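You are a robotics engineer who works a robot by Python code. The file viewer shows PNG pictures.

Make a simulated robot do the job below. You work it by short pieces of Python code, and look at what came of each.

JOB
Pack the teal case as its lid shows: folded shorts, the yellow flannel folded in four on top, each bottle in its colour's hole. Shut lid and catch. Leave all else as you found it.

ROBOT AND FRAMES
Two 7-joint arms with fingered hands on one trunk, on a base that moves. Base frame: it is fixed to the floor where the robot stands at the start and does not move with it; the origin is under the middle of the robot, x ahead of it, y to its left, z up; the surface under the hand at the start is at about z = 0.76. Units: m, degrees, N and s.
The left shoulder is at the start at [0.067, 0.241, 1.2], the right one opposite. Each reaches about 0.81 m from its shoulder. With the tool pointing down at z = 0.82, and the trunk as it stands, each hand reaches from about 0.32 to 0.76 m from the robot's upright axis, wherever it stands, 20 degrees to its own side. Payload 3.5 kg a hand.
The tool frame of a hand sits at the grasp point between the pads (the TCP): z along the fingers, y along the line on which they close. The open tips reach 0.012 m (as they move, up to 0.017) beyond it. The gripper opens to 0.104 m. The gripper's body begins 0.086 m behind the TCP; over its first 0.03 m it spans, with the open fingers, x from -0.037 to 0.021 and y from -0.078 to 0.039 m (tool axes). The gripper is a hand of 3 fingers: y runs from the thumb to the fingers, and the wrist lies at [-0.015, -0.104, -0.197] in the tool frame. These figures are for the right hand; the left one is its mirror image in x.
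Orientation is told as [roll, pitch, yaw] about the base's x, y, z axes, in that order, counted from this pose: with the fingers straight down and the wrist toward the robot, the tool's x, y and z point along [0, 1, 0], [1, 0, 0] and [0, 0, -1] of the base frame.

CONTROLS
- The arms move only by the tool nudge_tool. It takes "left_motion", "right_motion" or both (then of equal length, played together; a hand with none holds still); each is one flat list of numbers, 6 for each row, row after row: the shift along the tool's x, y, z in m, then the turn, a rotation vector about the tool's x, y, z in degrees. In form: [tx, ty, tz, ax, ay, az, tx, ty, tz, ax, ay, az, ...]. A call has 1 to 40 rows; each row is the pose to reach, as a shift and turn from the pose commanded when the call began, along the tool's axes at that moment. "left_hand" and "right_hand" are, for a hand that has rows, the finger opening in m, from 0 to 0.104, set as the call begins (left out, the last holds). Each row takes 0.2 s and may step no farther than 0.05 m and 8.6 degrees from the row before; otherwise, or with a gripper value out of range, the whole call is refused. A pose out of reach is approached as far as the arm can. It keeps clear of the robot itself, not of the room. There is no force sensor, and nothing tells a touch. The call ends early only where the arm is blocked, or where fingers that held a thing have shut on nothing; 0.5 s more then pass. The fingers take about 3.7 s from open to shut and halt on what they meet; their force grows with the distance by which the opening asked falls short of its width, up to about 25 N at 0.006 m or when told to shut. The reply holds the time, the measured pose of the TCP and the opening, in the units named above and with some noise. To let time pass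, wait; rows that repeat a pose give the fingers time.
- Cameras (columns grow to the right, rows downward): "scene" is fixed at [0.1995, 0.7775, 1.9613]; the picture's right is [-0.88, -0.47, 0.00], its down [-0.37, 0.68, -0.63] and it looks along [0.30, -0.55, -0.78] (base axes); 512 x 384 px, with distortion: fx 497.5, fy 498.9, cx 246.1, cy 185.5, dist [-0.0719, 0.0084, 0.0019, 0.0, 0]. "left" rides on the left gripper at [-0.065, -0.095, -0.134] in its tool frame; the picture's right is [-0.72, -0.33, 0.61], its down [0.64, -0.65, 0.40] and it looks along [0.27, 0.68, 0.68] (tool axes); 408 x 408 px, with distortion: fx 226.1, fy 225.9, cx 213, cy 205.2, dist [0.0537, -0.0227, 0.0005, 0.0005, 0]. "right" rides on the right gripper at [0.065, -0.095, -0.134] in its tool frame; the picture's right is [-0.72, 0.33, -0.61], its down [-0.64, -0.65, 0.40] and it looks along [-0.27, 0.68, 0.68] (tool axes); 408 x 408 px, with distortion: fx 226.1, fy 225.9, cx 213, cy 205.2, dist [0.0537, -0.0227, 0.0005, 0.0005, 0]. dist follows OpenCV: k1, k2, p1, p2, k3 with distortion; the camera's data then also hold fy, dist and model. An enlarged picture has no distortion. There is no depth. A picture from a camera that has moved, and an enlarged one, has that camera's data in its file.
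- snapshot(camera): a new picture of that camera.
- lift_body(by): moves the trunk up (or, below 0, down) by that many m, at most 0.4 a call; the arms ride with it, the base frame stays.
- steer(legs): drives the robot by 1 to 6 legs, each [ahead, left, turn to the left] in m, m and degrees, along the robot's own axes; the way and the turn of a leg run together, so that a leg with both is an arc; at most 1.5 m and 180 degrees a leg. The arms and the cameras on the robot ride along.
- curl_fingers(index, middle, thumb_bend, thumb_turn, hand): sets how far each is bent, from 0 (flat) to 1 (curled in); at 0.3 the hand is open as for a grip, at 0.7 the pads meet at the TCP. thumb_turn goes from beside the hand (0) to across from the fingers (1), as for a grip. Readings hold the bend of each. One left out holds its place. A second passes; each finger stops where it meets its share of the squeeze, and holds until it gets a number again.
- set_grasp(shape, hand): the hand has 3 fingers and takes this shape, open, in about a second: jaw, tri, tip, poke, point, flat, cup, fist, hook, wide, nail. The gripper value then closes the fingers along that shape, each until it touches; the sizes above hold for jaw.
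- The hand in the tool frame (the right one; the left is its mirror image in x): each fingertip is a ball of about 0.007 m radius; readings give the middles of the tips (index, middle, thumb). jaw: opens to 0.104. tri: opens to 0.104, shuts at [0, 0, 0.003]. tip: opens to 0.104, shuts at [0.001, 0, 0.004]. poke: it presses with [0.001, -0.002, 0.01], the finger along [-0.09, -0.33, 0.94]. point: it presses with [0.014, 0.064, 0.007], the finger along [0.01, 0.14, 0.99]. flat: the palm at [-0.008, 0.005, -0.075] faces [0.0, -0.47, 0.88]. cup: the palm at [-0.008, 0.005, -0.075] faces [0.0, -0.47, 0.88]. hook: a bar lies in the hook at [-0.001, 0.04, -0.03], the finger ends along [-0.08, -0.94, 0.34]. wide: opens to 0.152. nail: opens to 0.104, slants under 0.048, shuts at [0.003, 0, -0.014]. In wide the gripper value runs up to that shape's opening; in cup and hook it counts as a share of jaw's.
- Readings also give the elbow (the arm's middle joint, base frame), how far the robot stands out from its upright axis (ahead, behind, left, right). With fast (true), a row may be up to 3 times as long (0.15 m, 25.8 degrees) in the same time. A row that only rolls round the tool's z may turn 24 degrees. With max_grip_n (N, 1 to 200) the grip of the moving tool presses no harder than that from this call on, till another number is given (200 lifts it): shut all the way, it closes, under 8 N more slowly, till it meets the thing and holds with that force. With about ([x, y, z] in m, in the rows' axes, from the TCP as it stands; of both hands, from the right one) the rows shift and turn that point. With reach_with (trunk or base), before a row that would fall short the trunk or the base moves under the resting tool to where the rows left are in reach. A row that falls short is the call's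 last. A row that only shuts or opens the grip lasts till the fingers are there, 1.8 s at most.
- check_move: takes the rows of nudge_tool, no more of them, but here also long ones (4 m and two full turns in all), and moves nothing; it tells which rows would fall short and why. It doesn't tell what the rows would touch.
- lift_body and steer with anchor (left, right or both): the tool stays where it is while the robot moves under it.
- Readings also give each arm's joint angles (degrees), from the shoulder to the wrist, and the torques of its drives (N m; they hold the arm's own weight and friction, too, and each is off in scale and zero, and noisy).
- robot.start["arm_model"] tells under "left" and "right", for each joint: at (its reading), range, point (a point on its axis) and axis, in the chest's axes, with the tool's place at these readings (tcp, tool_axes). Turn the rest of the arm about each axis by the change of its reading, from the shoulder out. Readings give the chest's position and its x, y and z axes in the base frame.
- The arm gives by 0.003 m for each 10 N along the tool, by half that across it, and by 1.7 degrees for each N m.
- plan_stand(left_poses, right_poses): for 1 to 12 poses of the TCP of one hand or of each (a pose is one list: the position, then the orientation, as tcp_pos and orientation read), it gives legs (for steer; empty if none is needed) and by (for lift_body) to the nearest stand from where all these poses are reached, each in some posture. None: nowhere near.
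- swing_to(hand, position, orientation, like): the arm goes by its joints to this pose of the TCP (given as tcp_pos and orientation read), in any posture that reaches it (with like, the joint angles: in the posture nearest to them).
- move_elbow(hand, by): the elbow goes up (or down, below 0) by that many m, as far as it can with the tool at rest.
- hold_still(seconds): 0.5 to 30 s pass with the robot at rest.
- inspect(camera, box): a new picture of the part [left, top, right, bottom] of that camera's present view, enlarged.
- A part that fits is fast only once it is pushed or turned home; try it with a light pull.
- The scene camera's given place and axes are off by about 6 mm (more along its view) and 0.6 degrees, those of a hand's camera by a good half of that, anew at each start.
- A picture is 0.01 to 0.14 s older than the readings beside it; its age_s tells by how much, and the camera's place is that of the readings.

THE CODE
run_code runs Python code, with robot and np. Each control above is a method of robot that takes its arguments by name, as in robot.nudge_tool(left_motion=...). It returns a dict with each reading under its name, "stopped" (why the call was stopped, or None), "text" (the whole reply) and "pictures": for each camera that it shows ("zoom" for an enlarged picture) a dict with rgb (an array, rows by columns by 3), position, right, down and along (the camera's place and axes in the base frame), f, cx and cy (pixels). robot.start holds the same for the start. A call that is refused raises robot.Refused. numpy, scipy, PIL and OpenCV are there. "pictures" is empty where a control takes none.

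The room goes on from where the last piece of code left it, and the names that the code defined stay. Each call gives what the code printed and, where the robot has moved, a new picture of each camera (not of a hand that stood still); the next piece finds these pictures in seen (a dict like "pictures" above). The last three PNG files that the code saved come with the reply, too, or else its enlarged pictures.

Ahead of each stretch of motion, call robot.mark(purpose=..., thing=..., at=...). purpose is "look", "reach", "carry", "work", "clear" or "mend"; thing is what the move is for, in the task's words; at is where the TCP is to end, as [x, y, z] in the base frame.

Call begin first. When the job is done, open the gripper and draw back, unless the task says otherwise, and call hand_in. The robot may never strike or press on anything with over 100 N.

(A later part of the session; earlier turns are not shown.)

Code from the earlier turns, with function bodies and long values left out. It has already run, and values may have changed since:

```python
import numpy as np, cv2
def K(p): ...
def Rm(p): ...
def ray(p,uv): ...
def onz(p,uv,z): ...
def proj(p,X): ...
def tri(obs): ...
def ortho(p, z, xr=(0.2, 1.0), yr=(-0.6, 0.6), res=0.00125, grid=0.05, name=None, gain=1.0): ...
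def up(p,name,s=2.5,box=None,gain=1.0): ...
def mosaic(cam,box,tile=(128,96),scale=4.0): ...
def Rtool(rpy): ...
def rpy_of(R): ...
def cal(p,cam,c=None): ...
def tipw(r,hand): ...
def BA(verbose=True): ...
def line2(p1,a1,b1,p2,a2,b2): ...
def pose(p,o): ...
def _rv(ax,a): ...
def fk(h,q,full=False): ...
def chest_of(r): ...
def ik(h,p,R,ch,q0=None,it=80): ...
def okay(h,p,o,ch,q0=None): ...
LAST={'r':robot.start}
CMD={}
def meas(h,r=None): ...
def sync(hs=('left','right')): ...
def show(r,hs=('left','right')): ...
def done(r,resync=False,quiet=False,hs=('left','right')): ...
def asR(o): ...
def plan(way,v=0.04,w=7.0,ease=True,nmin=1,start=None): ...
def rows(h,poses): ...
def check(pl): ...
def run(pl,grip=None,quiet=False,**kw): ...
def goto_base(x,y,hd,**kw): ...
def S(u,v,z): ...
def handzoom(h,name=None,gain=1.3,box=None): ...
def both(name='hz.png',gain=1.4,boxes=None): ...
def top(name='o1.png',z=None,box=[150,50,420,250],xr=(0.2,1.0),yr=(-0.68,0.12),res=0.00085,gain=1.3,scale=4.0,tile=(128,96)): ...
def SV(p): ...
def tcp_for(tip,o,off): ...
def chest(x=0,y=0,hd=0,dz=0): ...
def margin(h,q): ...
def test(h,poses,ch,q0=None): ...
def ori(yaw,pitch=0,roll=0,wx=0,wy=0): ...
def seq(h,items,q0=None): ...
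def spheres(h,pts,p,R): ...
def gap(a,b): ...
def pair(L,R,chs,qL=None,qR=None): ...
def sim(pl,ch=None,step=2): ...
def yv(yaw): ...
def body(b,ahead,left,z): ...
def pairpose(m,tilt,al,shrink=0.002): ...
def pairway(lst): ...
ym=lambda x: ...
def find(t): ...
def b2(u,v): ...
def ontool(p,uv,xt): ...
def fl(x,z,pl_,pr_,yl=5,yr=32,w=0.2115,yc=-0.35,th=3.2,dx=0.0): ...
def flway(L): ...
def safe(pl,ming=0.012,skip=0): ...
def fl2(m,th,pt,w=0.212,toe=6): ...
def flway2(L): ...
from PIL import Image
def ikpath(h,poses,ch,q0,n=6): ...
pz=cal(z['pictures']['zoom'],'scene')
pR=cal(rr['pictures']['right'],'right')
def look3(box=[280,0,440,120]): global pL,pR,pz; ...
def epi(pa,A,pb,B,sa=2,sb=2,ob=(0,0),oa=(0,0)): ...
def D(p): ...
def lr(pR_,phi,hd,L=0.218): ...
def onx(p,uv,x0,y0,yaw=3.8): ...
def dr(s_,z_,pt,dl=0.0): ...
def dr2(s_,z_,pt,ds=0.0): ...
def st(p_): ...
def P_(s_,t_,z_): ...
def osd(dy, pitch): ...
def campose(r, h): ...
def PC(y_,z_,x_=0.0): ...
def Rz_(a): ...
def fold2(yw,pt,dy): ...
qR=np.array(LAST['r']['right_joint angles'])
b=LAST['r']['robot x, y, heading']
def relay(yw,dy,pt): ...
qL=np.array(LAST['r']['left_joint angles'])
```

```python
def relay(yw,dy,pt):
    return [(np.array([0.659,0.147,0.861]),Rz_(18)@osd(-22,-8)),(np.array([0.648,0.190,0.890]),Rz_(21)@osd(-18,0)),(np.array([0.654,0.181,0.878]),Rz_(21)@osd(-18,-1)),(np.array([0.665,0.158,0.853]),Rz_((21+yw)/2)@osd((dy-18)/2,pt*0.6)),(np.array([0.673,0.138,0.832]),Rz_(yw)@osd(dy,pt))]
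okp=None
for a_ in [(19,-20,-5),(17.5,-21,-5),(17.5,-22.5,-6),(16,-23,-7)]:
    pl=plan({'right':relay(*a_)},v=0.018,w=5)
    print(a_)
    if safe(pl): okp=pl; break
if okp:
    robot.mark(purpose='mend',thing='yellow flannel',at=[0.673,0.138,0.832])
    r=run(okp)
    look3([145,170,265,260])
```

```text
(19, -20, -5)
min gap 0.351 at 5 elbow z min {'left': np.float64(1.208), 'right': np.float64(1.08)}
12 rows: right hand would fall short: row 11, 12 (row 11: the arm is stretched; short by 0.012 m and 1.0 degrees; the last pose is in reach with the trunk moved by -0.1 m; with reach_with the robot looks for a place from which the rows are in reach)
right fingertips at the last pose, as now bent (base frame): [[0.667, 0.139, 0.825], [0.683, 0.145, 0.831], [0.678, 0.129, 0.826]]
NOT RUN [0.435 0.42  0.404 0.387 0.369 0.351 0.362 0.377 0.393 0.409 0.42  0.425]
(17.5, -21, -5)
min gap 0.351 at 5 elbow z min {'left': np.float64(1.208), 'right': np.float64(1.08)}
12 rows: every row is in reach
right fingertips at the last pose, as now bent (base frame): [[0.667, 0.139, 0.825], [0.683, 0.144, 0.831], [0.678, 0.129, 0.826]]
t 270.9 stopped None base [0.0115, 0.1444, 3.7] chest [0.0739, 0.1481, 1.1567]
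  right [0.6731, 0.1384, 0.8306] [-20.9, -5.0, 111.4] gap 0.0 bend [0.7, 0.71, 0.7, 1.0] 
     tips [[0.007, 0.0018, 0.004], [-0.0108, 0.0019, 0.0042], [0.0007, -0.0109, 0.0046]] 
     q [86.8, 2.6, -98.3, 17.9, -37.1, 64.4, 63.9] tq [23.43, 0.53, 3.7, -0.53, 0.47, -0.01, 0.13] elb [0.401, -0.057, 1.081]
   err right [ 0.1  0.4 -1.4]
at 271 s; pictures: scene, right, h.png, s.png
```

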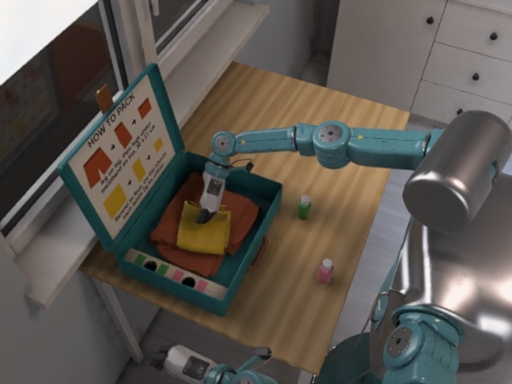

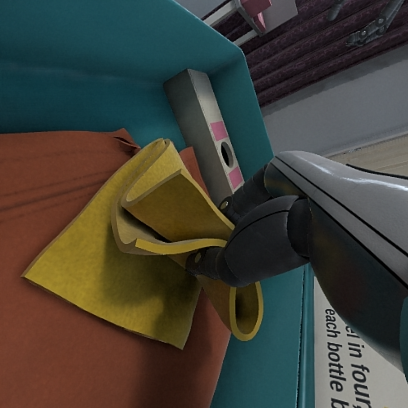

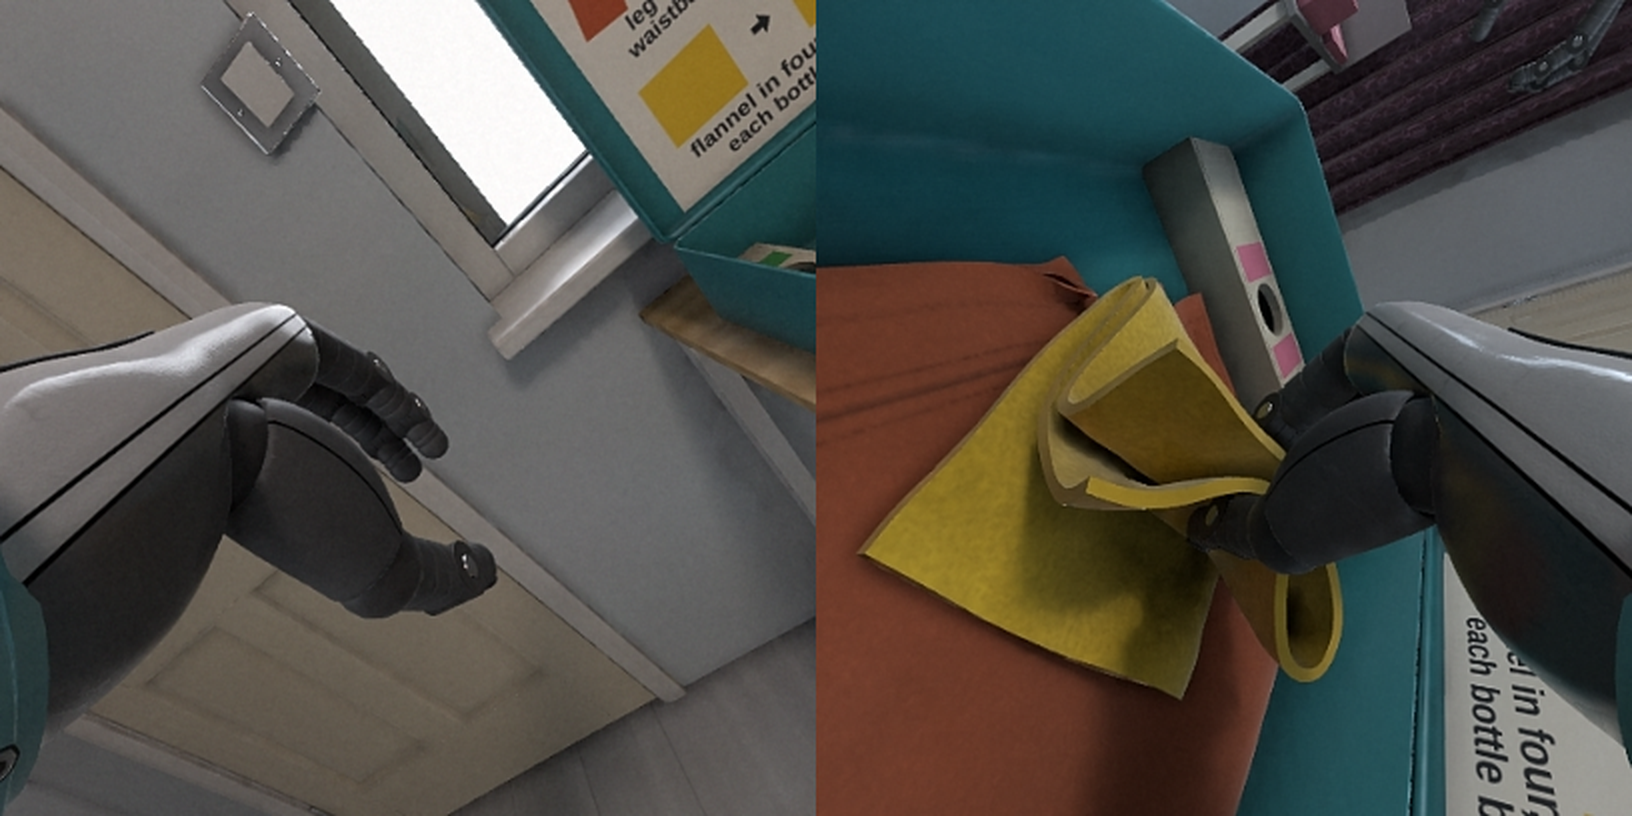

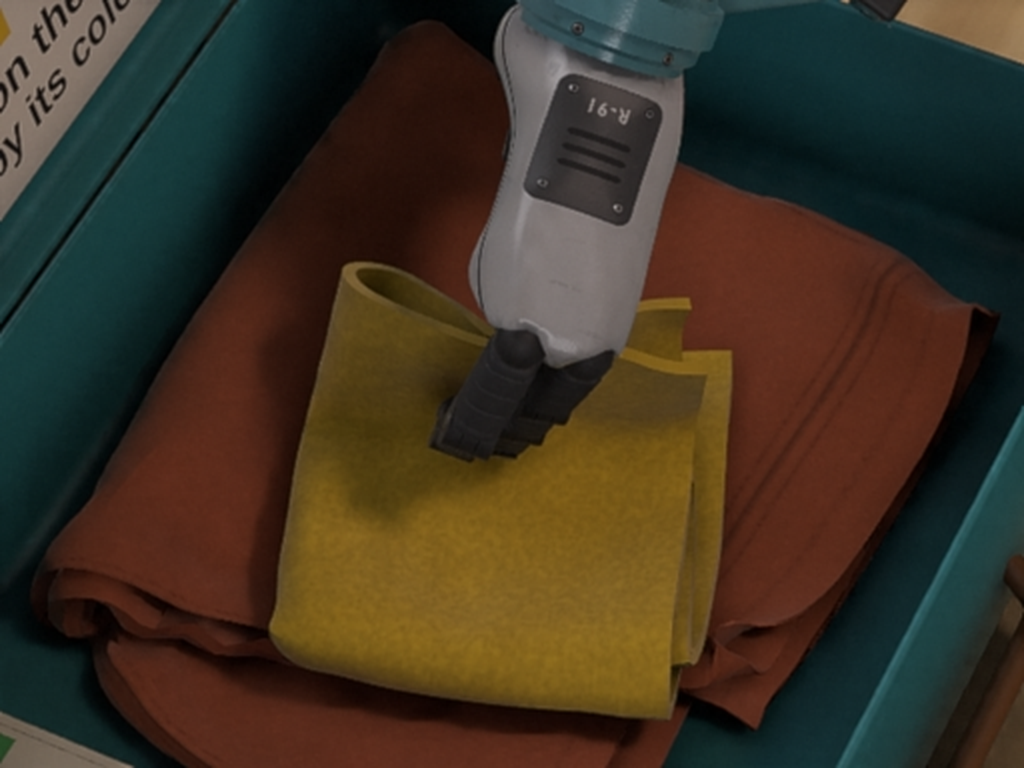

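```python
print('top tube',tri([(pz,(348/2,268/2)),(pR,((1305-816)/2,676/2))]))
print('top corner D',tri([(pz,(704/2,368/2)),(pR,((1178-816)/2,345/2))]))
print('top corner A',tri([(pz,(689/2,302/2)),(pR,((1088-816)/2,488/2))]))
print('E1',tri([(pz,(731/2,351/2)),(pR,((862-816)/2,552/2))]), 'E2',np.round(onz(pR,((1183-816)/2,698/2),0.797),3))
pRc,RR=CMD['right']; dO=np.array([0.12,-0.99,0])
first=[(pRc+dO*d+[0,0,dz_],RR) for d,dz_ in [(0,0),(0,0.001),(0.001,0.002),(0.003,0.004),(0.006,0.005),(0.010,0.006),(0.015,0.007),(0.020,0.008),(0.025,0.009),(0.029,0.011),(0.032,0.016)]]
pl2=plan({'right':[(pRc+dO*0.04+[-0.005,0,0.05],RR),(np.array([0.62,0.06,0.94]),ori(85,-3,-12)),(np.array([0.57,0.02,0.965]),ori(62,-2,-3))]},v=0.035,w=6,start={'right':first[-1]})
pl={'right':first+pl2['right']}
if safe(pl):
    robot.mark(purpose='clear',thing='yellow flannel',at=[0.57,0.02,0.965])
    r=run(pl,grip={'right':0.06})
    look3([145,170,265,260])
```

```text
top tube (array([0.7366, 0.121 , 0.8495]), array([0.001, 0.001]))
top corner D (array([0.6122, 0.1055, 0.8583]), array([0.0005, 0.0005]))
top corner A (array([0.6358, 0.0745, 0.8416]), array([0.0005, 0.0005]))
E1 (array([0.6335, 0.0524, 0.7883]), array([0.0002, 0.0002])) E2 [0.743 0.114 0.797]
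min gap 0.425 at 1 elbow z min {'left': np.float64(1.208), 'right': np.float64(1.082)}
23 rows: every row is in reach
right fingertips at the last pose, as now bent (base frame): [[0.566, 0.025, 0.959], [0.582, 0.016, 0.96], [0.566, 0.01, 0.959]]
t 277.4 stopped None base [0.0115, 0.1444, 3.7] chest [0.0739, 0.1483, 1.1568]
  right [0.5704, 0.02, 0.9635] [-2.8, -2.0, 62.1] gap 0.0606 bend [0.47, 0.47, 0.47, 1.0] 
     tips [[0.0056, 0.0378, 0.0044], [-0.0107, 0.0372, 0.004], [-0.0006, -0.0384, 0.0029]] 
     q [134.5, 38.9, -139.1, 100.8, -49.7, 24.7, 152.6] tq [16.54, -0.89, 7.43, -2.04, -0.1, -0.67, 0.13] elb [0.335, -0.251, 1.276]
   err right [ 0.4 -0.  -1.5]
at 277 s; pictures: scene, right, h.png, s.png
```

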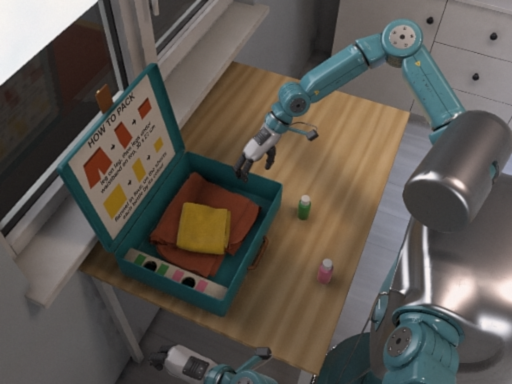

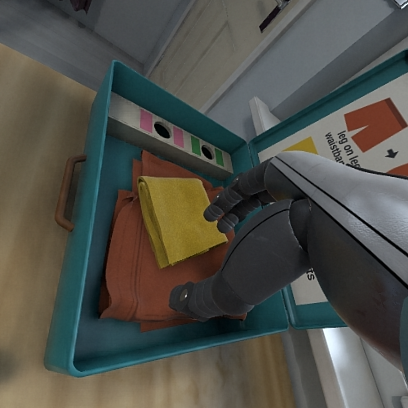

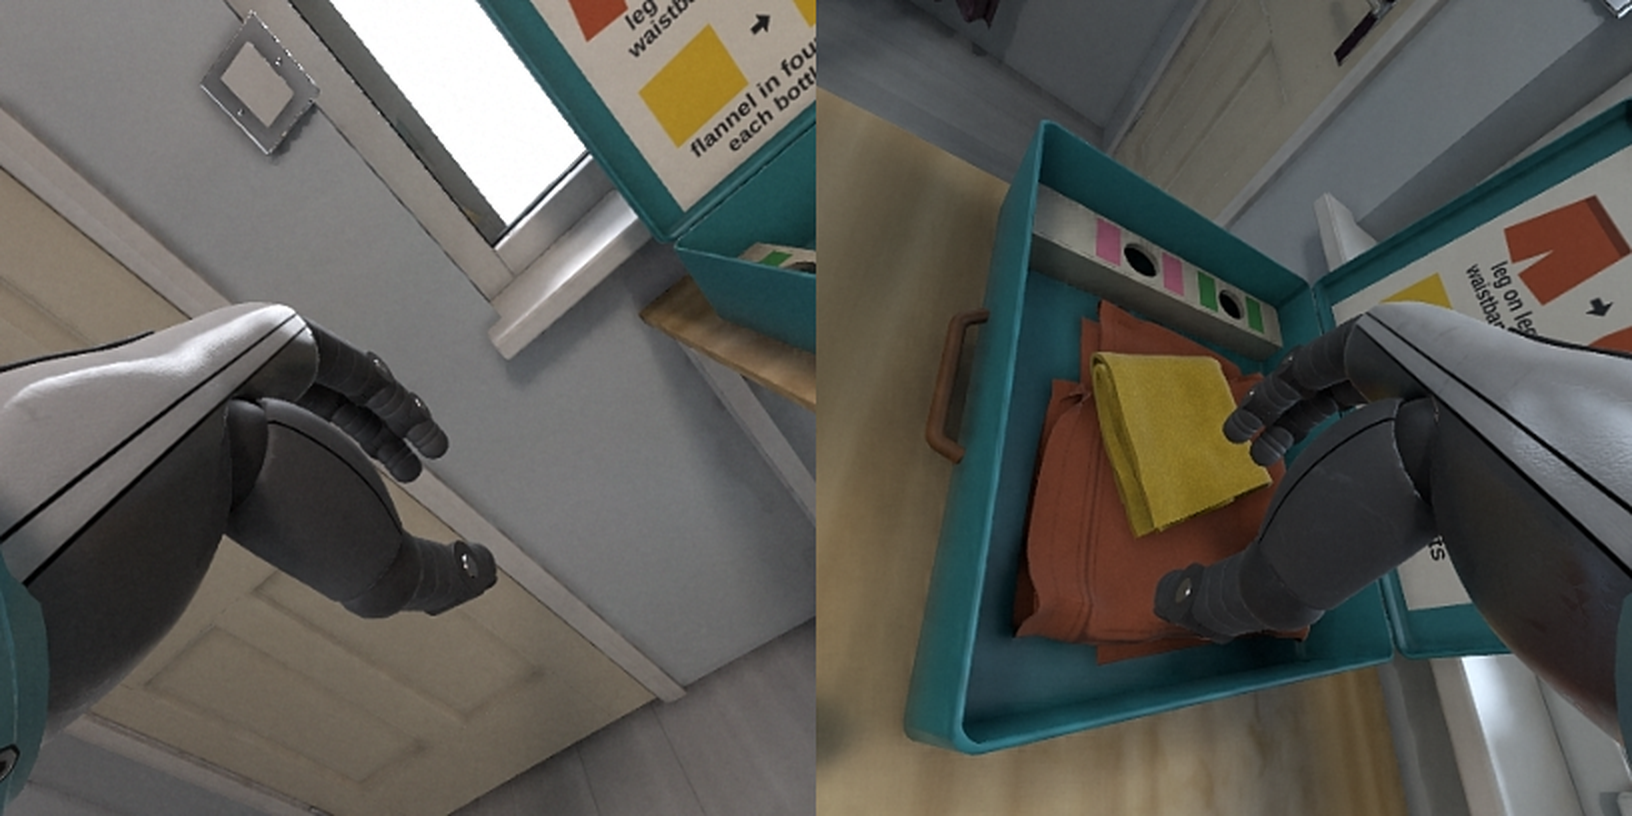

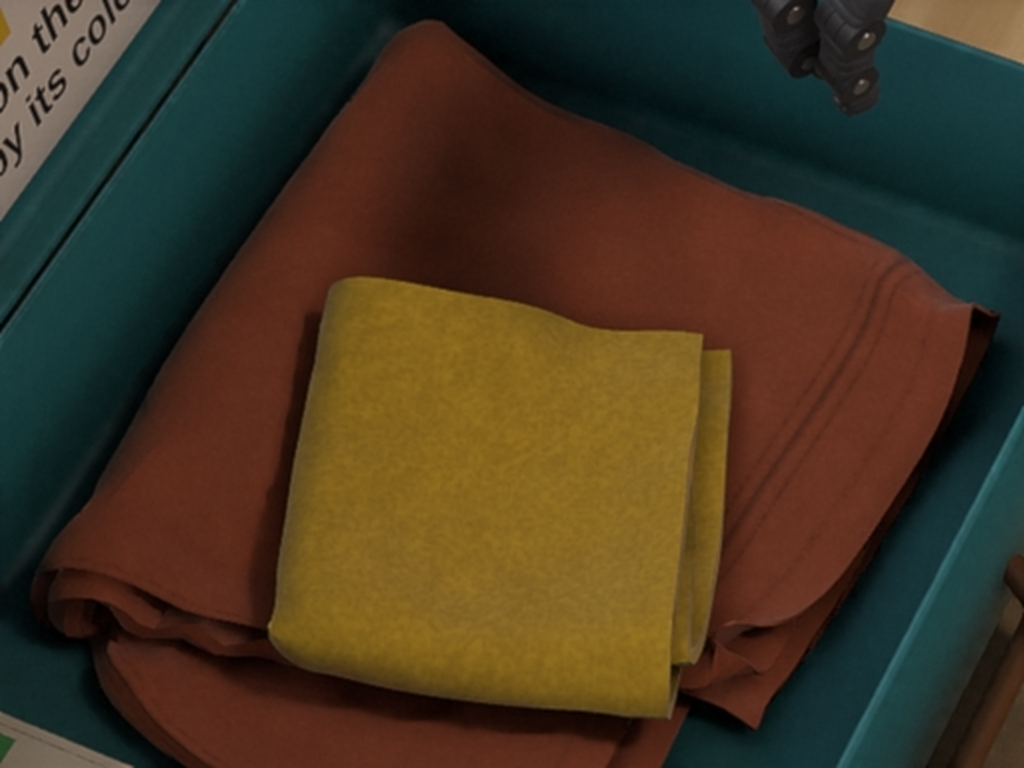

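```python
def zoom(cam,box,name,size=900,gain=1.3,gam=1.0):
    a=robot.inspect(camera=cam,box=box); im=a['pictures']['zoom']['rgb']
    k=size/im.shape[1]
    Image.fromarray(np.clip((im/255.)**gam*255*gain,0,255).astype(np.uint8)).resize((size,int(round(im.shape[0]*k))),Image.LANCZOS).save(name)
    p=cal(a['pictures']['zoom'],cam); p['k']=k; return p
zA=zoom('right',[125,165,245,285],'a.png')
zB=zoom('right',[135,85,235,185],'b.png')
zS=zoom('scene',[125,235,225,310],'c.png',1024,1.6)
```

```text
at 277 s; pictures: a.png, b.png, c.png
```

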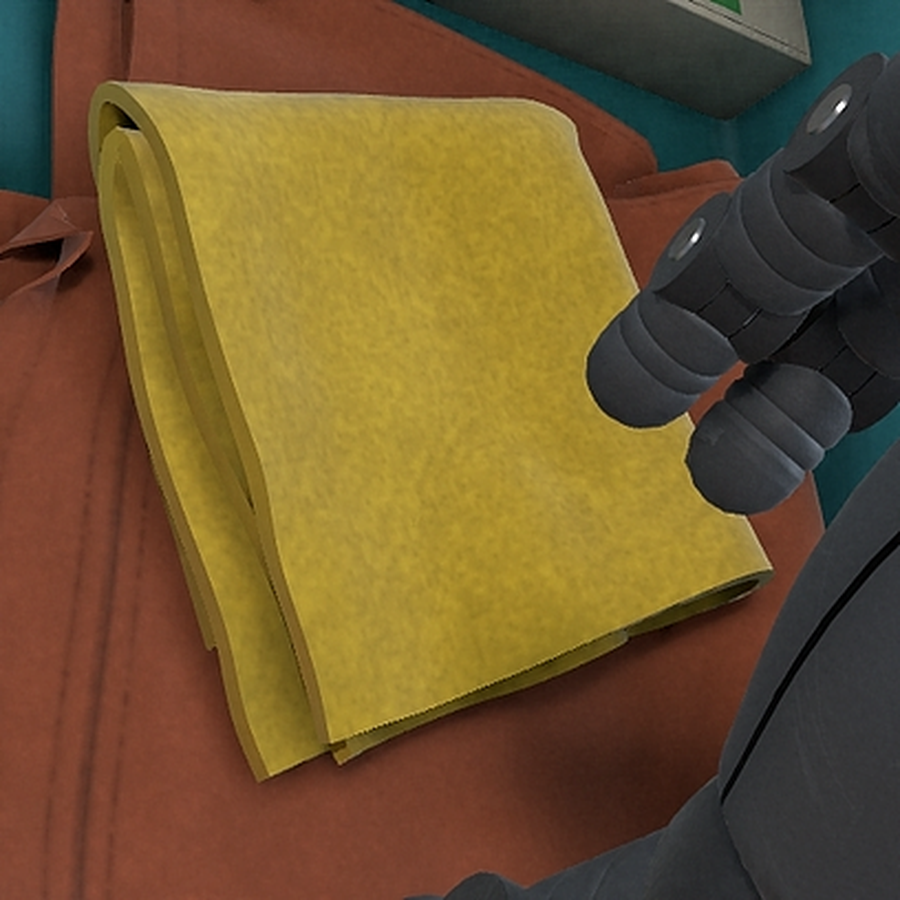

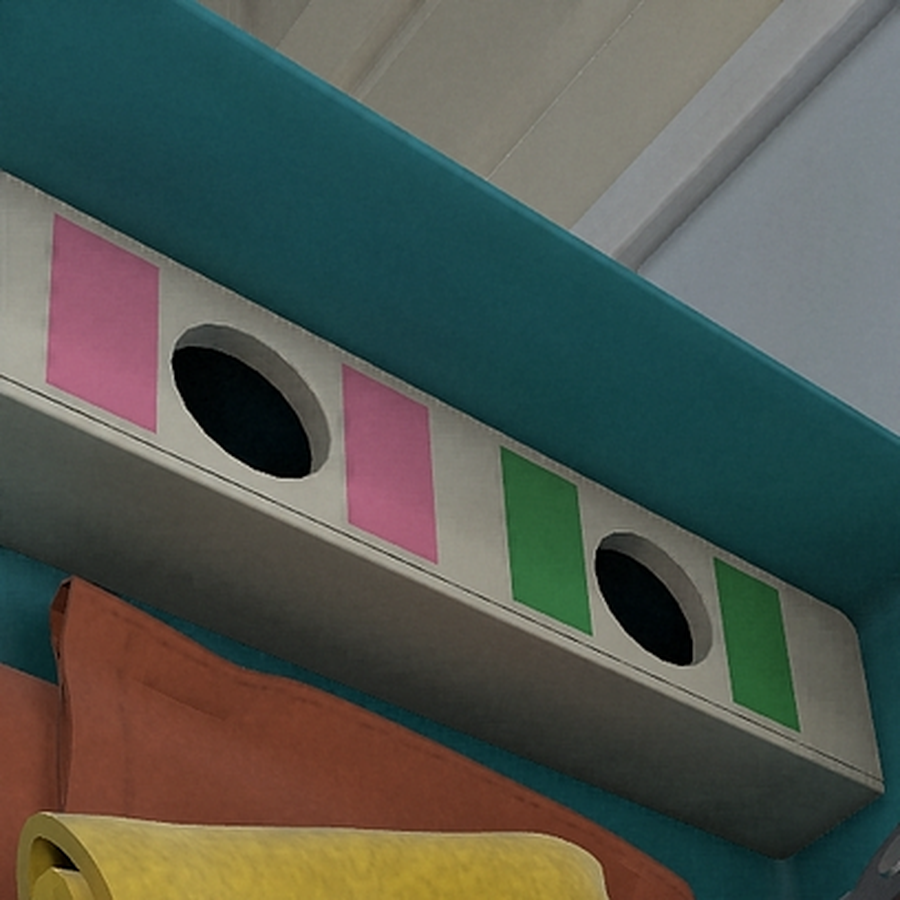

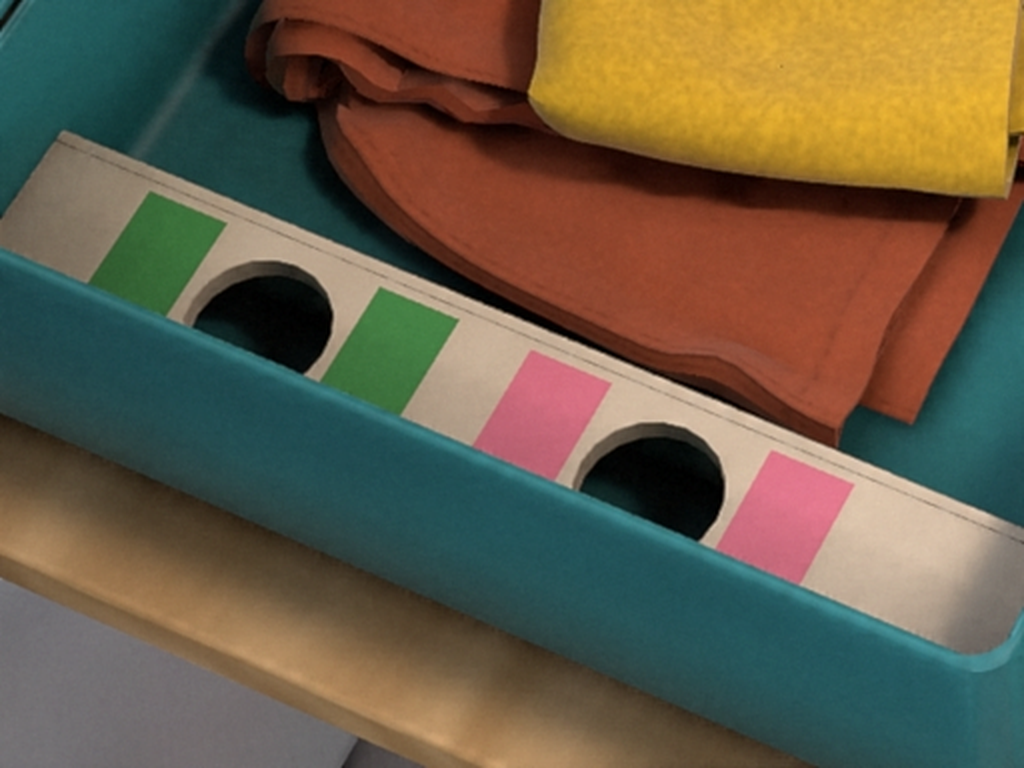

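```python
def uvz(p,u,v): return (u/p['k'],v/p['k'])
A_=[(47,383),(157,434),(349,521),(438,564),(513,598),(593,637),(734,701),(801,733)]
B_=[(854,486),(771,451),(611,384),(531,351),(459,320),(380,288),(227,222),(150,191)]
T_=[]
for a,c in zip(A_,B_):
    x,e_=tri([(zB,uvz(zB,*a)),(zS,uvz(zS,*c))]); T_.append(x); print(np.round(x,4),np.round(e_,4))
zt=np.mean([x[2] for x in T_])
def circ(P):
    P=np.array(P)[:,:2]; A=np.c_[2*P,np.ones(len(P))]; s_=np.linalg.lstsq(A,(P**2).sum(1),rcond=None)[0]
    r_=np.sqrt(s_[2]+s_[0]**2+s_[1]**2); return np.round(s_[:2],4),round(r_,4),np.round(np.abs(np.linalg.norm(P-s_[:2],axis=1)-r_).max(),4)
pk=[(172,365),(180,337),(205,324),(245,329),(290,357),(322,405),(330,445),(315,472),(285,478),(240,464),(195,425)]
gr=[(595,565),(602,540),(625,531),(660,543),(693,578),(712,630),(705,658),(683,667),(645,652),(610,612)]
print('pink R',circ([onz(zB,uvz(zB,*q),zt) for q in pk]),'green R',circ([onz(zB,uvz(zB,*q),zt) for q in gr]))
pk=[(573,487),(590,447),(620,427),(655,422),(695,435),(720,462),(724,495),(712,525)]
gr=[(183,323),(198,288),(230,266),(268,260),(305,272),(328,298),(332,330),(320,358)]
print('pink S',circ([onz(zS,uvz(zS,*q),zt) for q in pk]),'green S',circ([onz(zS,uvz(zS,*q),zt) for q in gr]))
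zG=zoom('scene',[284,187,324,227],'a.png',800,1.5); zP=zoom('scene',[305,252,345,292],'b.png',800,1.5)
```

```text
[0.568  0.2875 0.8047] [0.0008 0.0008]
[0.5917 0.2889 0.8047] [0.0008 0.0008]
[0.6375 0.2921 0.8052] [0.0005 0.0005]
[0.6612 0.2936 0.8048] [0.0006 0.0006]
[0.6823 0.2949 0.8051] [0.0004 0.0004]
[0.7062 0.2964 0.8046] [0.0006 0.0006]
[0.7521 0.2993 0.8051] [0.0002 0.0002]
[0.7759 0.3009 0.8048] [0.0004 0.0004]
pink R (array([0.6135, 0.3129]), np.float64(0.0198), np.float64(0.001)) green R (array([0.7276, 0.3202]), np.float64(0.0197), np.float64(0.0008))
pink S (array([0.6126, 0.3133]), np.float64(0.0194), np.float64(0.0004)) green S (array([0.7273, 0.3213]), np.float64(0.0197), np.float64(0.0005))
at 277 s; pictures: a.png, b.png
```

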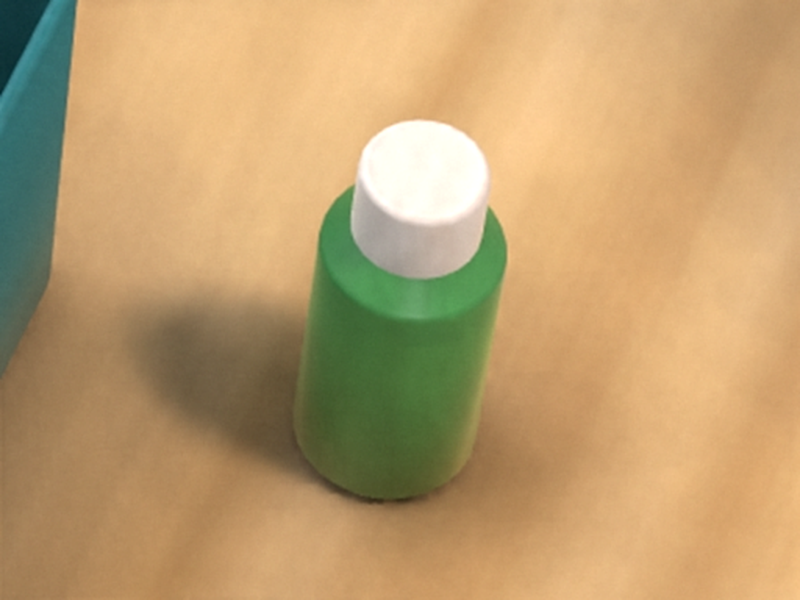

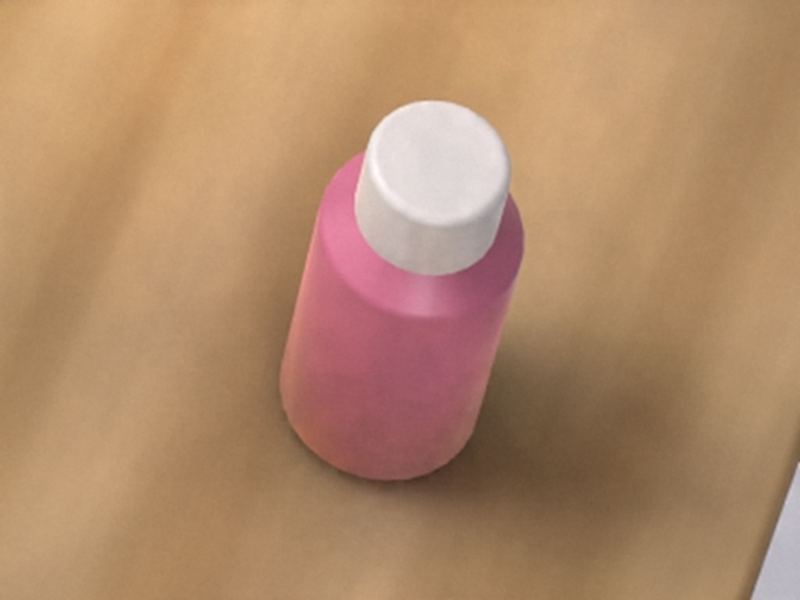

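```python
gb=[(294,415),(300,450),(325,480),(360,496),(395,499),(435,489),(465,465),(475,440)]
gc=[(358,168),(372,136),(400,121),(430,120),(465,133),(487,165),(484,195),(460,218),(420,224),(380,211),(362,190)]
gs=[(318,250),(328,285),(365,311),(415,321),(465,309),(497,282),(507,250)]
pb=[(279,385),(287,420),(315,457),(355,476),(400,479),(440,467),(468,440)]
pc=[(366,160),(378,125),(410,103),(445,101),(485,118),(509,155),(502,195),(475,220),(435,226),(392,211),(370,185)]
ps=[(315,228),(327,265),(362,298),(410,315),(465,311),(505,287),(523,245)]
for nm,p_,b0,c0,s0 in [('green',zG,gb,gc,gs),('pink',zP,pb,pc,ps)]:
    print(nm,'base',circ([onz(p_,uvz(p_,*q),0.761) for q in b0]))
    for zz in (0.84,0.844,0.848): print('  cap',zz,circ([onz(p_,uvz(p_,*q),zz) for q in c0]))
    for zz in (0.815,0.82,0.825): print('  shoulder',zz,circ([onz(p_,uvz(p_,*q),zz) for q in s0]))
```

```text
green base (array([ 0.4476, -0.052 ]), np.float64(0.0179), np.float64(0.0003))
  cap 0.84 (array([ 0.4485, -0.0544]), np.float64(0.0125), np.float64(0.0003))
  cap 0.844 (array([ 0.4476, -0.0514]), np.float64(0.0124), np.float64(0.0003))
  cap 0.848 (array([ 0.4467, -0.0485]), np.float64(0.0124), np.float64(0.0003))
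  shoulder 0.815 (array([ 0.4492, -0.0557]), np.float64(0.0183), np.float64(0.0006))
  shoulder 0.82 (array([ 0.4482, -0.0521]), np.float64(0.0182), np.float64(0.0006))
  shoulder 0.825 (array([ 0.4471, -0.0484]), np.float64(0.0181), np.float64(0.0006))
pink base (array([0.314 , 0.1108]), np.float64(0.018), np.float64(0.0003))
  cap 0.84 (array([0.3143, 0.109 ]), np.float64(0.0125), np.float64(0.0004))
  cap 0.844 (array([0.3139, 0.1114]), np.float64(0.0124), np.float64(0.0004))
  cap 0.848 (array([0.3135, 0.1138]), np.float64(0.0124), np.float64(0.0004))
  shoulder 0.815 (array([0.3152, 0.107 ]), np.float64(0.0184), np.float64(0.0003))
  shoulder 0.82 (array([0.3147, 0.11  ]), np.float64(0.0183), np.float64(0.0003))
  shoulder 0.825 (array([0.3142, 0.1129]), np.float64(0.0183), np.float64(0.0003))
at 277 s; pictures: none, as the robot has not moved
```

```python
sync()
GB=np.array([0.4477,-0.052,0]); PB=np.array([0.314,0.111,0])
def capTCP(B,R,h,z_): 
    off=np.array([-0.002 if h=='right' else 0.002,0.0005,0]); p=B-R@off; p[2]=z_; return p
def pickway(yR,yL,pR_=0,pL_=0):
    RRg=ori(yR,pR_); RLg=ori(yL,pL_)
    return {'right':[(np.array([0.52,-0.02,0.955]),ori((62+yR)/2,0)),(capTCP(GB,RRg,'right',0.905)+[0.005,0.003,0],RRg),(capTCP(GB,RRg,'right',0.87),RRg),(capTCP(GB,RRg,'right',0.8385),RRg)],
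            'left':[(np.array([0.40,0.32,0.97]),ori(yL*0.5,-8)),(capTCP(PB,RLg,'left',0.91)+[0.005,0.025,0],RLg),(capTCP(PB,RLg,'left',0.87),RLg),(capTCP(PB,RLg,'left',0.8385),RLg)]}
for a_ in [(15,-70),(15,-90),(25,-50,0,10)]:
    pl=plan(pickway(*a_),v=0.04,w=7); print(a_); safe(pl)
```

```text
(15, -70)
min gap 0.074 at 15 elbow z min {'left': np.float64(0.962), 'right': np.float64(1.168)}
16 rows: left hand would fall short: row 5, 6, 7, 8, 9, 10, 11, 12, 13, 14, 15, 16 (row 5: joint 4 at its end (1 is at the shoulder); short by 0.02 m and 3.0 degrees; the last pose is in reach with the trunk moved by 0.05 m; with reach_with the robot looks for a place from which the rows are in reach)
right hand would fall short: row 8, 9, 10, 11, 12, 13, 14, 15, 16 (row 8: joint 6, 7 at its end (1 is at the shoulder); short by 0.004 m and 1.0 degrees; another posture of the arm reaches the last pose; with reach_with the robot looks for a place from which the rows are in reach)
left fingertips at the last pose, as now bent (base frame): [[0.315, 0.083, 0.833], [0.331, 0.089, 0.833], [0.302, 0.138, 0.834]]
right fingertips at the last pose, as now bent (base frame): [[0.481, -0.035, 0.835], [0.486, -0.051, 0.835], [0.41, -0.06, 0.836]]
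NOT RUN [0.468 0.438 0.408 0.379 0.35  0.322 0.294 0.268 0.236 0.2   0.162 0.124
 0.092 0.075 0.075 0.074]
(15, -90)
min gap 0.072 at 17 elbow z min {'left': np.float64(0.95), 'right': np.float64(1.168)}
18 rows: right hand would fall short: row 10, 11, 12, 13, 14, 15, 16, 17, 18 (row 10: joint 6, 7 at its end (1 is at the shoulder); short by 0.013 m and 4.0 degrees; another posture of the arm reaches the last pose; with reach_with the robot looks for a place from which the rows are in reach)
left fingertips at the last pose, as now bent (base frame): [[0.306, 0.085, 0.833], [0.323, 0.085, 0.833], [0.312, 0.141, 0.834]]
right fingertips at the last pose, as now bent (base frame): [[0.481, -0.035, 0.835], [0.486, -0.051, 0.835], [0.41, -0.06, 0.836]]
NOT RUN [0.469 0.441 0.414 0.388 0.363 0.338 0.314 0.291 0.269 0.242 0.211 0.179
 0.147 0.117 0.09  0.073 0.072 0.072]
(25, -50, 0, 10)
min gap 0.086 at 15 elbow z min {'left': np.float64(0.991), 'right': np.float64(1.175)}
16 rows: left hand would fall short: row 4, 5, 6, 7, 8, 9, 10, 11, 12, 13, 14, 15, 16 (row 4: joint 4 at its end (1 is at the shoulder); short by 0.02 m and 2.0 degrees; the last pose is in reach with the trunk moved by 0.05 m; with reach_with the robot looks for a place from which the rows are in reach)
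right hand would fall short: row 10, 11, 12 (row 10: joint 6, 7 at its end (1 is at the shoulder); short by 0.013 m and 3.0 degrees; another posture of the arm reaches the last pose; with reach_with the robot looks for a place from which the rows are in reach)
left fingertips at the last pose, as now bent (base frame): [[0.324, 0.087, 0.829], [0.337, 0.097, 0.829], [0.293, 0.133, 0.839]]
right fingertips at the last pose, as now bent (base frame): [[0.478, -0.029, 0.835], [0.485, -0.045, 0.835], [0.412, -0.067, 0.836]]
NOT RUN [0.467 0.438 0.409 0.38  0.352 0.323 0.296 0.268 0.242 0.215 0.177 0.14
 0.103 0.087 0.087 0.086]
at 277 s; pictures: scene
```

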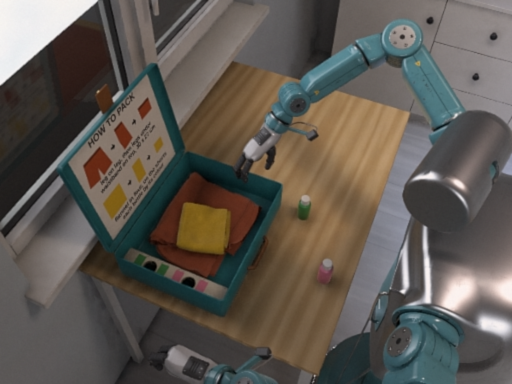

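```python
for a_ in [(60,-88),(45,-88)]:
    pl=plan(pickway(*a_),v=0.04,w=7); print(a_); safe(pl)
```

```text
(60, -88)
min gap 0.138 at 17 elbow z min {'left': np.float64(0.95), 'right': np.float64(1.194)}
18 rows: every row is in reach
left fingertips at the last pose, as now bent (base frame): [[0.307, 0.084, 0.833], [0.324, 0.085, 0.833], [0.311, 0.14, 0.834]]
right fingertips at the last pose, as now bent (base frame): [[0.459, -0.017, 0.835], [0.474, -0.025, 0.835], [0.427, -0.084, 0.836]]
(45, -88)
min gap 0.131 at 17 elbow z min {'left': np.float64(0.95), 'right': np.float64(1.186)}
18 rows: every row is in reach
left fingertips at the last pose, as now bent (base frame): [[0.307, 0.084, 0.833], [0.324, 0.085, 0.833], [0.311, 0.14, 0.834]]
right fingertips at the last pose, as now bent (base frame): [[0.468, -0.021, 0.835], [0.48, -0.033, 0.835], [0.419, -0.078, 0.836]]
at 277 s; pictures: scene
```

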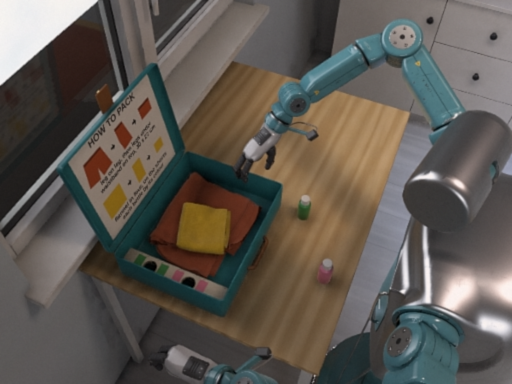

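```python
sp=cal(robot.snapshot(camera='scene')['pictures']['scene'],'scene')
o,d=ray(sp,(392,297)); k=(0.15-o[1])/d[1]; cf=o+k*d; print('chest plate',np.round(cf,3))
pl=plan(pickway(55,-88),v=0.04,w=7)
cams=np.array([p+R@np.array([-0.065,-0.095,-0.134]) for p,R in pl['left']]); print(np.round(cams[[5,9,12,15,17]],3))
if cf[0]<0.2 and safe(pl):
    robot.mark(purpose='reach',thing='green bottle and pink bottle',at=[0.448,-0.052,0.8385])
    r=run(pl,grip={'left':0.048,'right':0.048})
    look3([260,170,380,300])
```

```text
chest plate [0.139 0.15  0.886]
[[0.283 0.387 1.09 ]
 [0.261 0.318 1.083]
 [0.245 0.263 1.065]
 [0.244 0.205 1.011]
 [0.244 0.204 0.972]]
min gap 0.140 at 17 elbow z min {'left': np.float64(0.95), 'right': np.float64(1.191)}
18 rows: every row is in reach
left fingertips at the last pose, as now bent (base frame): [[0.307, 0.084, 0.833], [0.324, 0.085, 0.833], [0.311, 0.14, 0.834]]
right fingertips at the last pose, as now bent (base frame): [[0.462, -0.018, 0.835], [0.476, -0.027, 0.835], [0.424, -0.083, 0.836]]
t 283.0 stopped None base [0.0115, 0.1444, 3.7] chest [0.0736, 0.1482, 1.1573]
  right [0.4454, -0.0511, 0.8381] [0.0, -0.1, 54.8] gap 0.0477 bend [0.52, 0.51, 0.51, 1.0] 
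     tips [[0.0056, 0.0312, 0.0044], [-0.0104, 0.0312, 0.0039], [0.0004, -0.0316, 0.0034]] 
     q [17.2, 43.7, -11.4, 125.7, -120.1, 78.5, 164.7] tq [8.89, 4.85, 5.68, 2.4, 0.0, -0.6, 0.09] elb [0.179, -0.291, 0.937]
  left [0.3121, 0.1122, 0.8371] [0.0, 0.2, -88.1] gap 0.0471 bend [0.52, 0.51, 0.52, 1.0] 
     tips [[-0.0063, 0.031, 0.0035], [0.0115, 0.0309, 0.0037], [-0.0001, -0.0315, 0.003]] 
     q [54.3, 20.0, -72.4, 124.0, 53.8, -74.2, -1.7] tq [11.96, -1.25, 2.72, 4.46, 0.0, 0.39, -0.07] elb [0.284, 0.481, 0.951]
   err right [-0.4  0.2 -0.4]
   err left [ 0.1  0.8 -1.4]
at 283 s; pictures: scene, right, left, h.png, s.png
```

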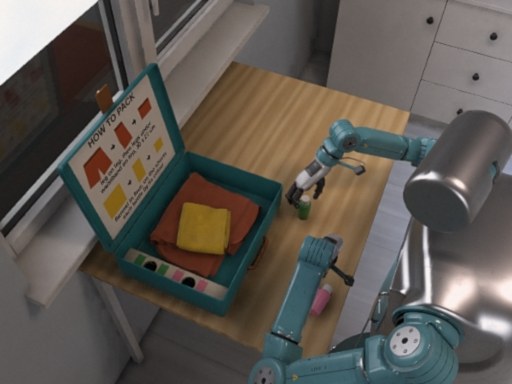

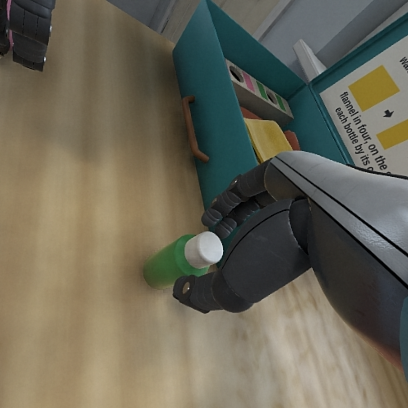

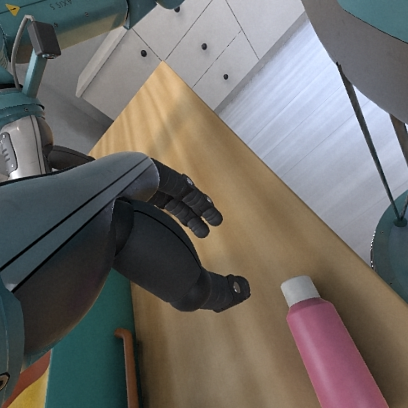

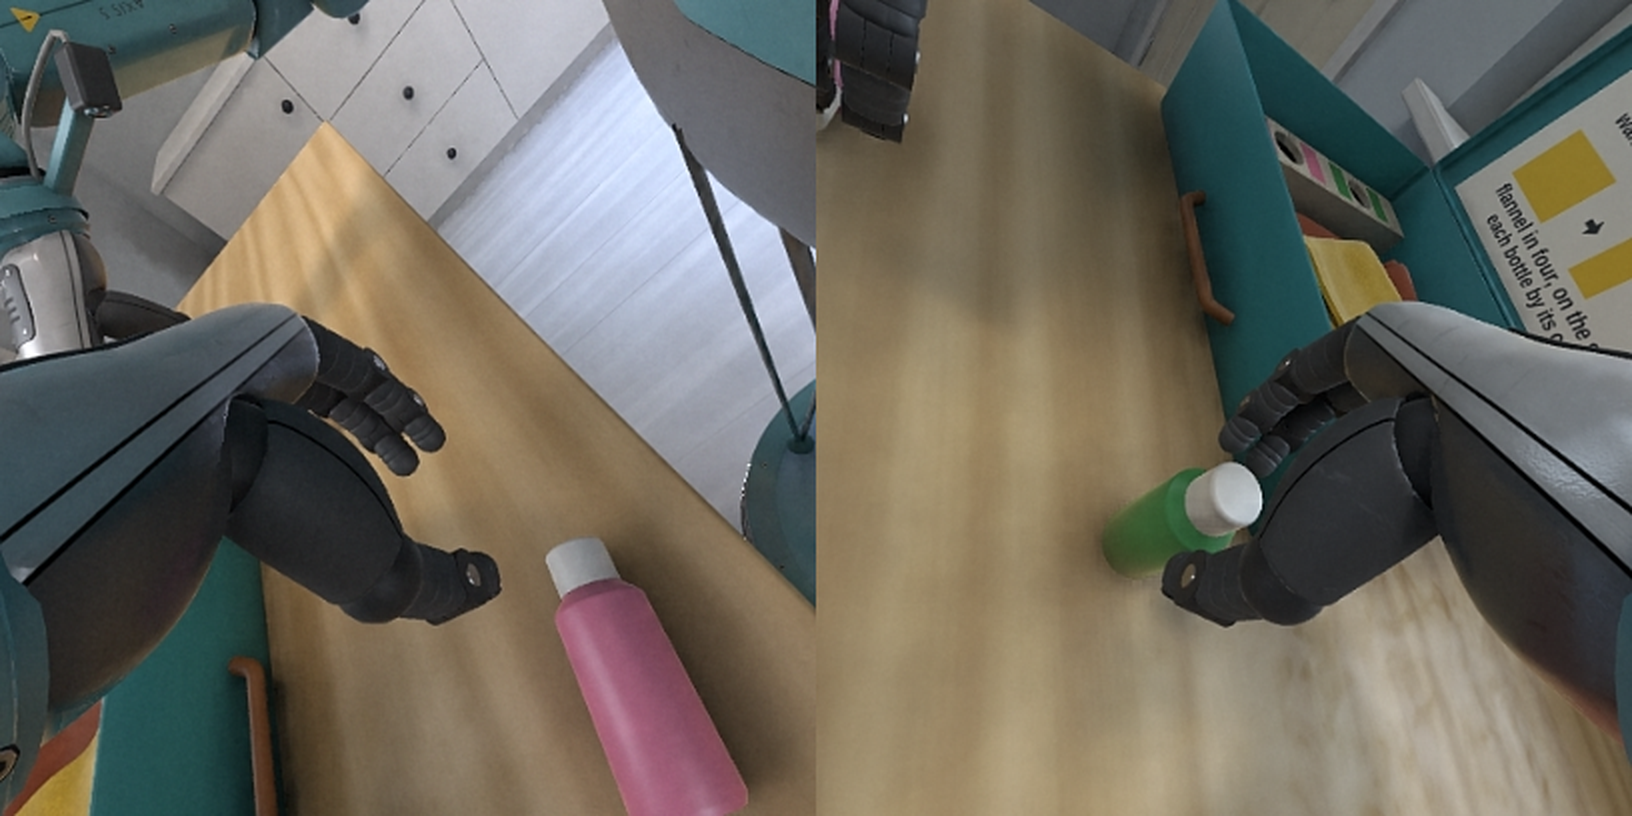

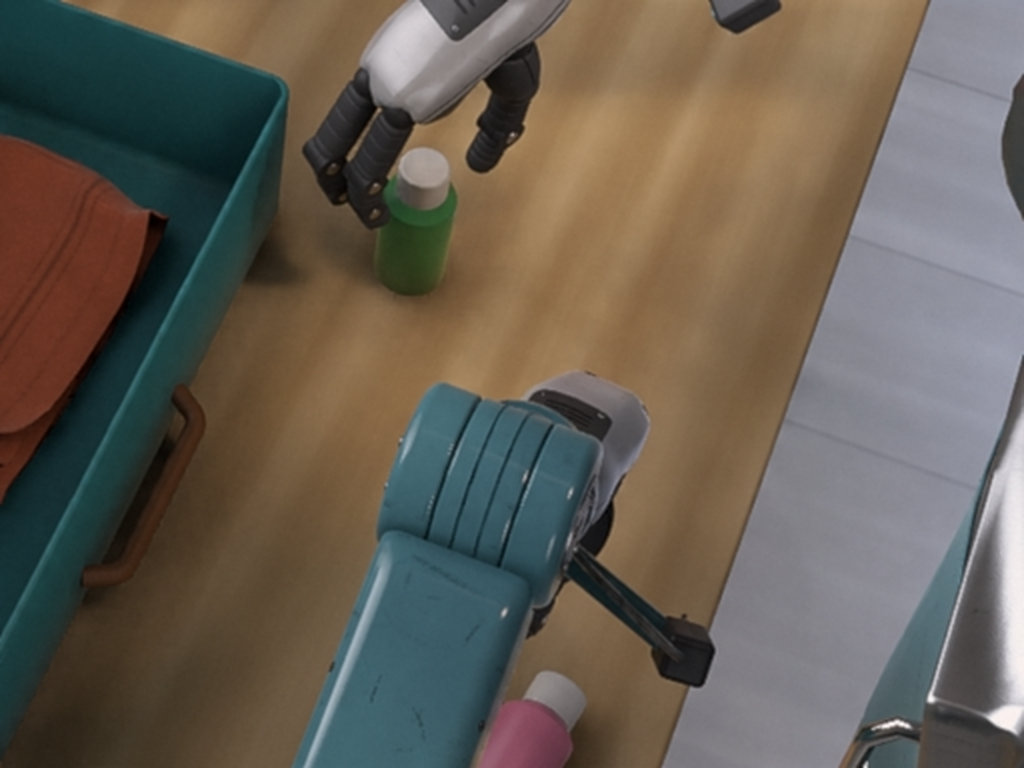

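```python
print([np.round(p,3).tolist() for p,_ in pl['left'][9:]])
print(LAST['r']['text'][-900:])
zP=zoom('scene',[295,270,355,330],'a.png',900,1.5); zL=zoom('left',[248,248,408,408],'b.png',900,1.2)
```

```text
[[0.376, 0.264, 0.96], [0.361, 0.236, 0.953], [0.347, 0.208, 0.945], [0.334, 0.182, 0.935], [0.323, 0.157, 0.923], [0.316, 0.133, 0.908], [0.312, 0.113, 0.877], [0.312, 0.111, 0.851], [0.312, 0.111, 0.838]]
ft_joint torques: [11.96, -1.25, 2.72, 4.46, 0.0, 0.39, -0.07]
left_elbow: [0.284, 0.481, 0.951]
right_tcp_pos: [0.4454, -0.0511, 0.8381]
right_orientation: [0.0, -0.1, 54.8]
right_finger_gap: 0.0477
right_shape: jaw
right_bend: [0.52, 0.51, 0.51, 1.0]
right_fingertips: [[0.0056, 0.0312, 0.0044], [-0.0104, 0.0312, 0.0039], [0.0004, -0.0316, 0.0034]]
right_joint angles: [17.2, 43.7, -11.4, 125.7, -120.1, 78.5, 164.7]
right_joint torques: [8.89, 4.85, 5.68, 2.4, 0.0, -0.6, 0.09]
right_elbow: [0.179, -0.291, 0.937]
left joints allow a turn about the tool's z of: [200.0, -10.0]
right joints allow a turn about the tool's z of: [30.0, -350.0]
trunk travel left (down, up): [-0.251, 0.503]
robot x, y, heading: [0.0115, 0.1444, 3.7]
stands out: [0.48, 0.24, 0.38, 0.52]
chest position: [0.0736, 0.1482, 1.1573]
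chest axes: [[0.9834, 0.0639, -0.1697], [-0.0649, 0.9979, 0.0], [0.1694, 0.011, 0.9855]]
at 283 s; pictures: a.png, b.png
```

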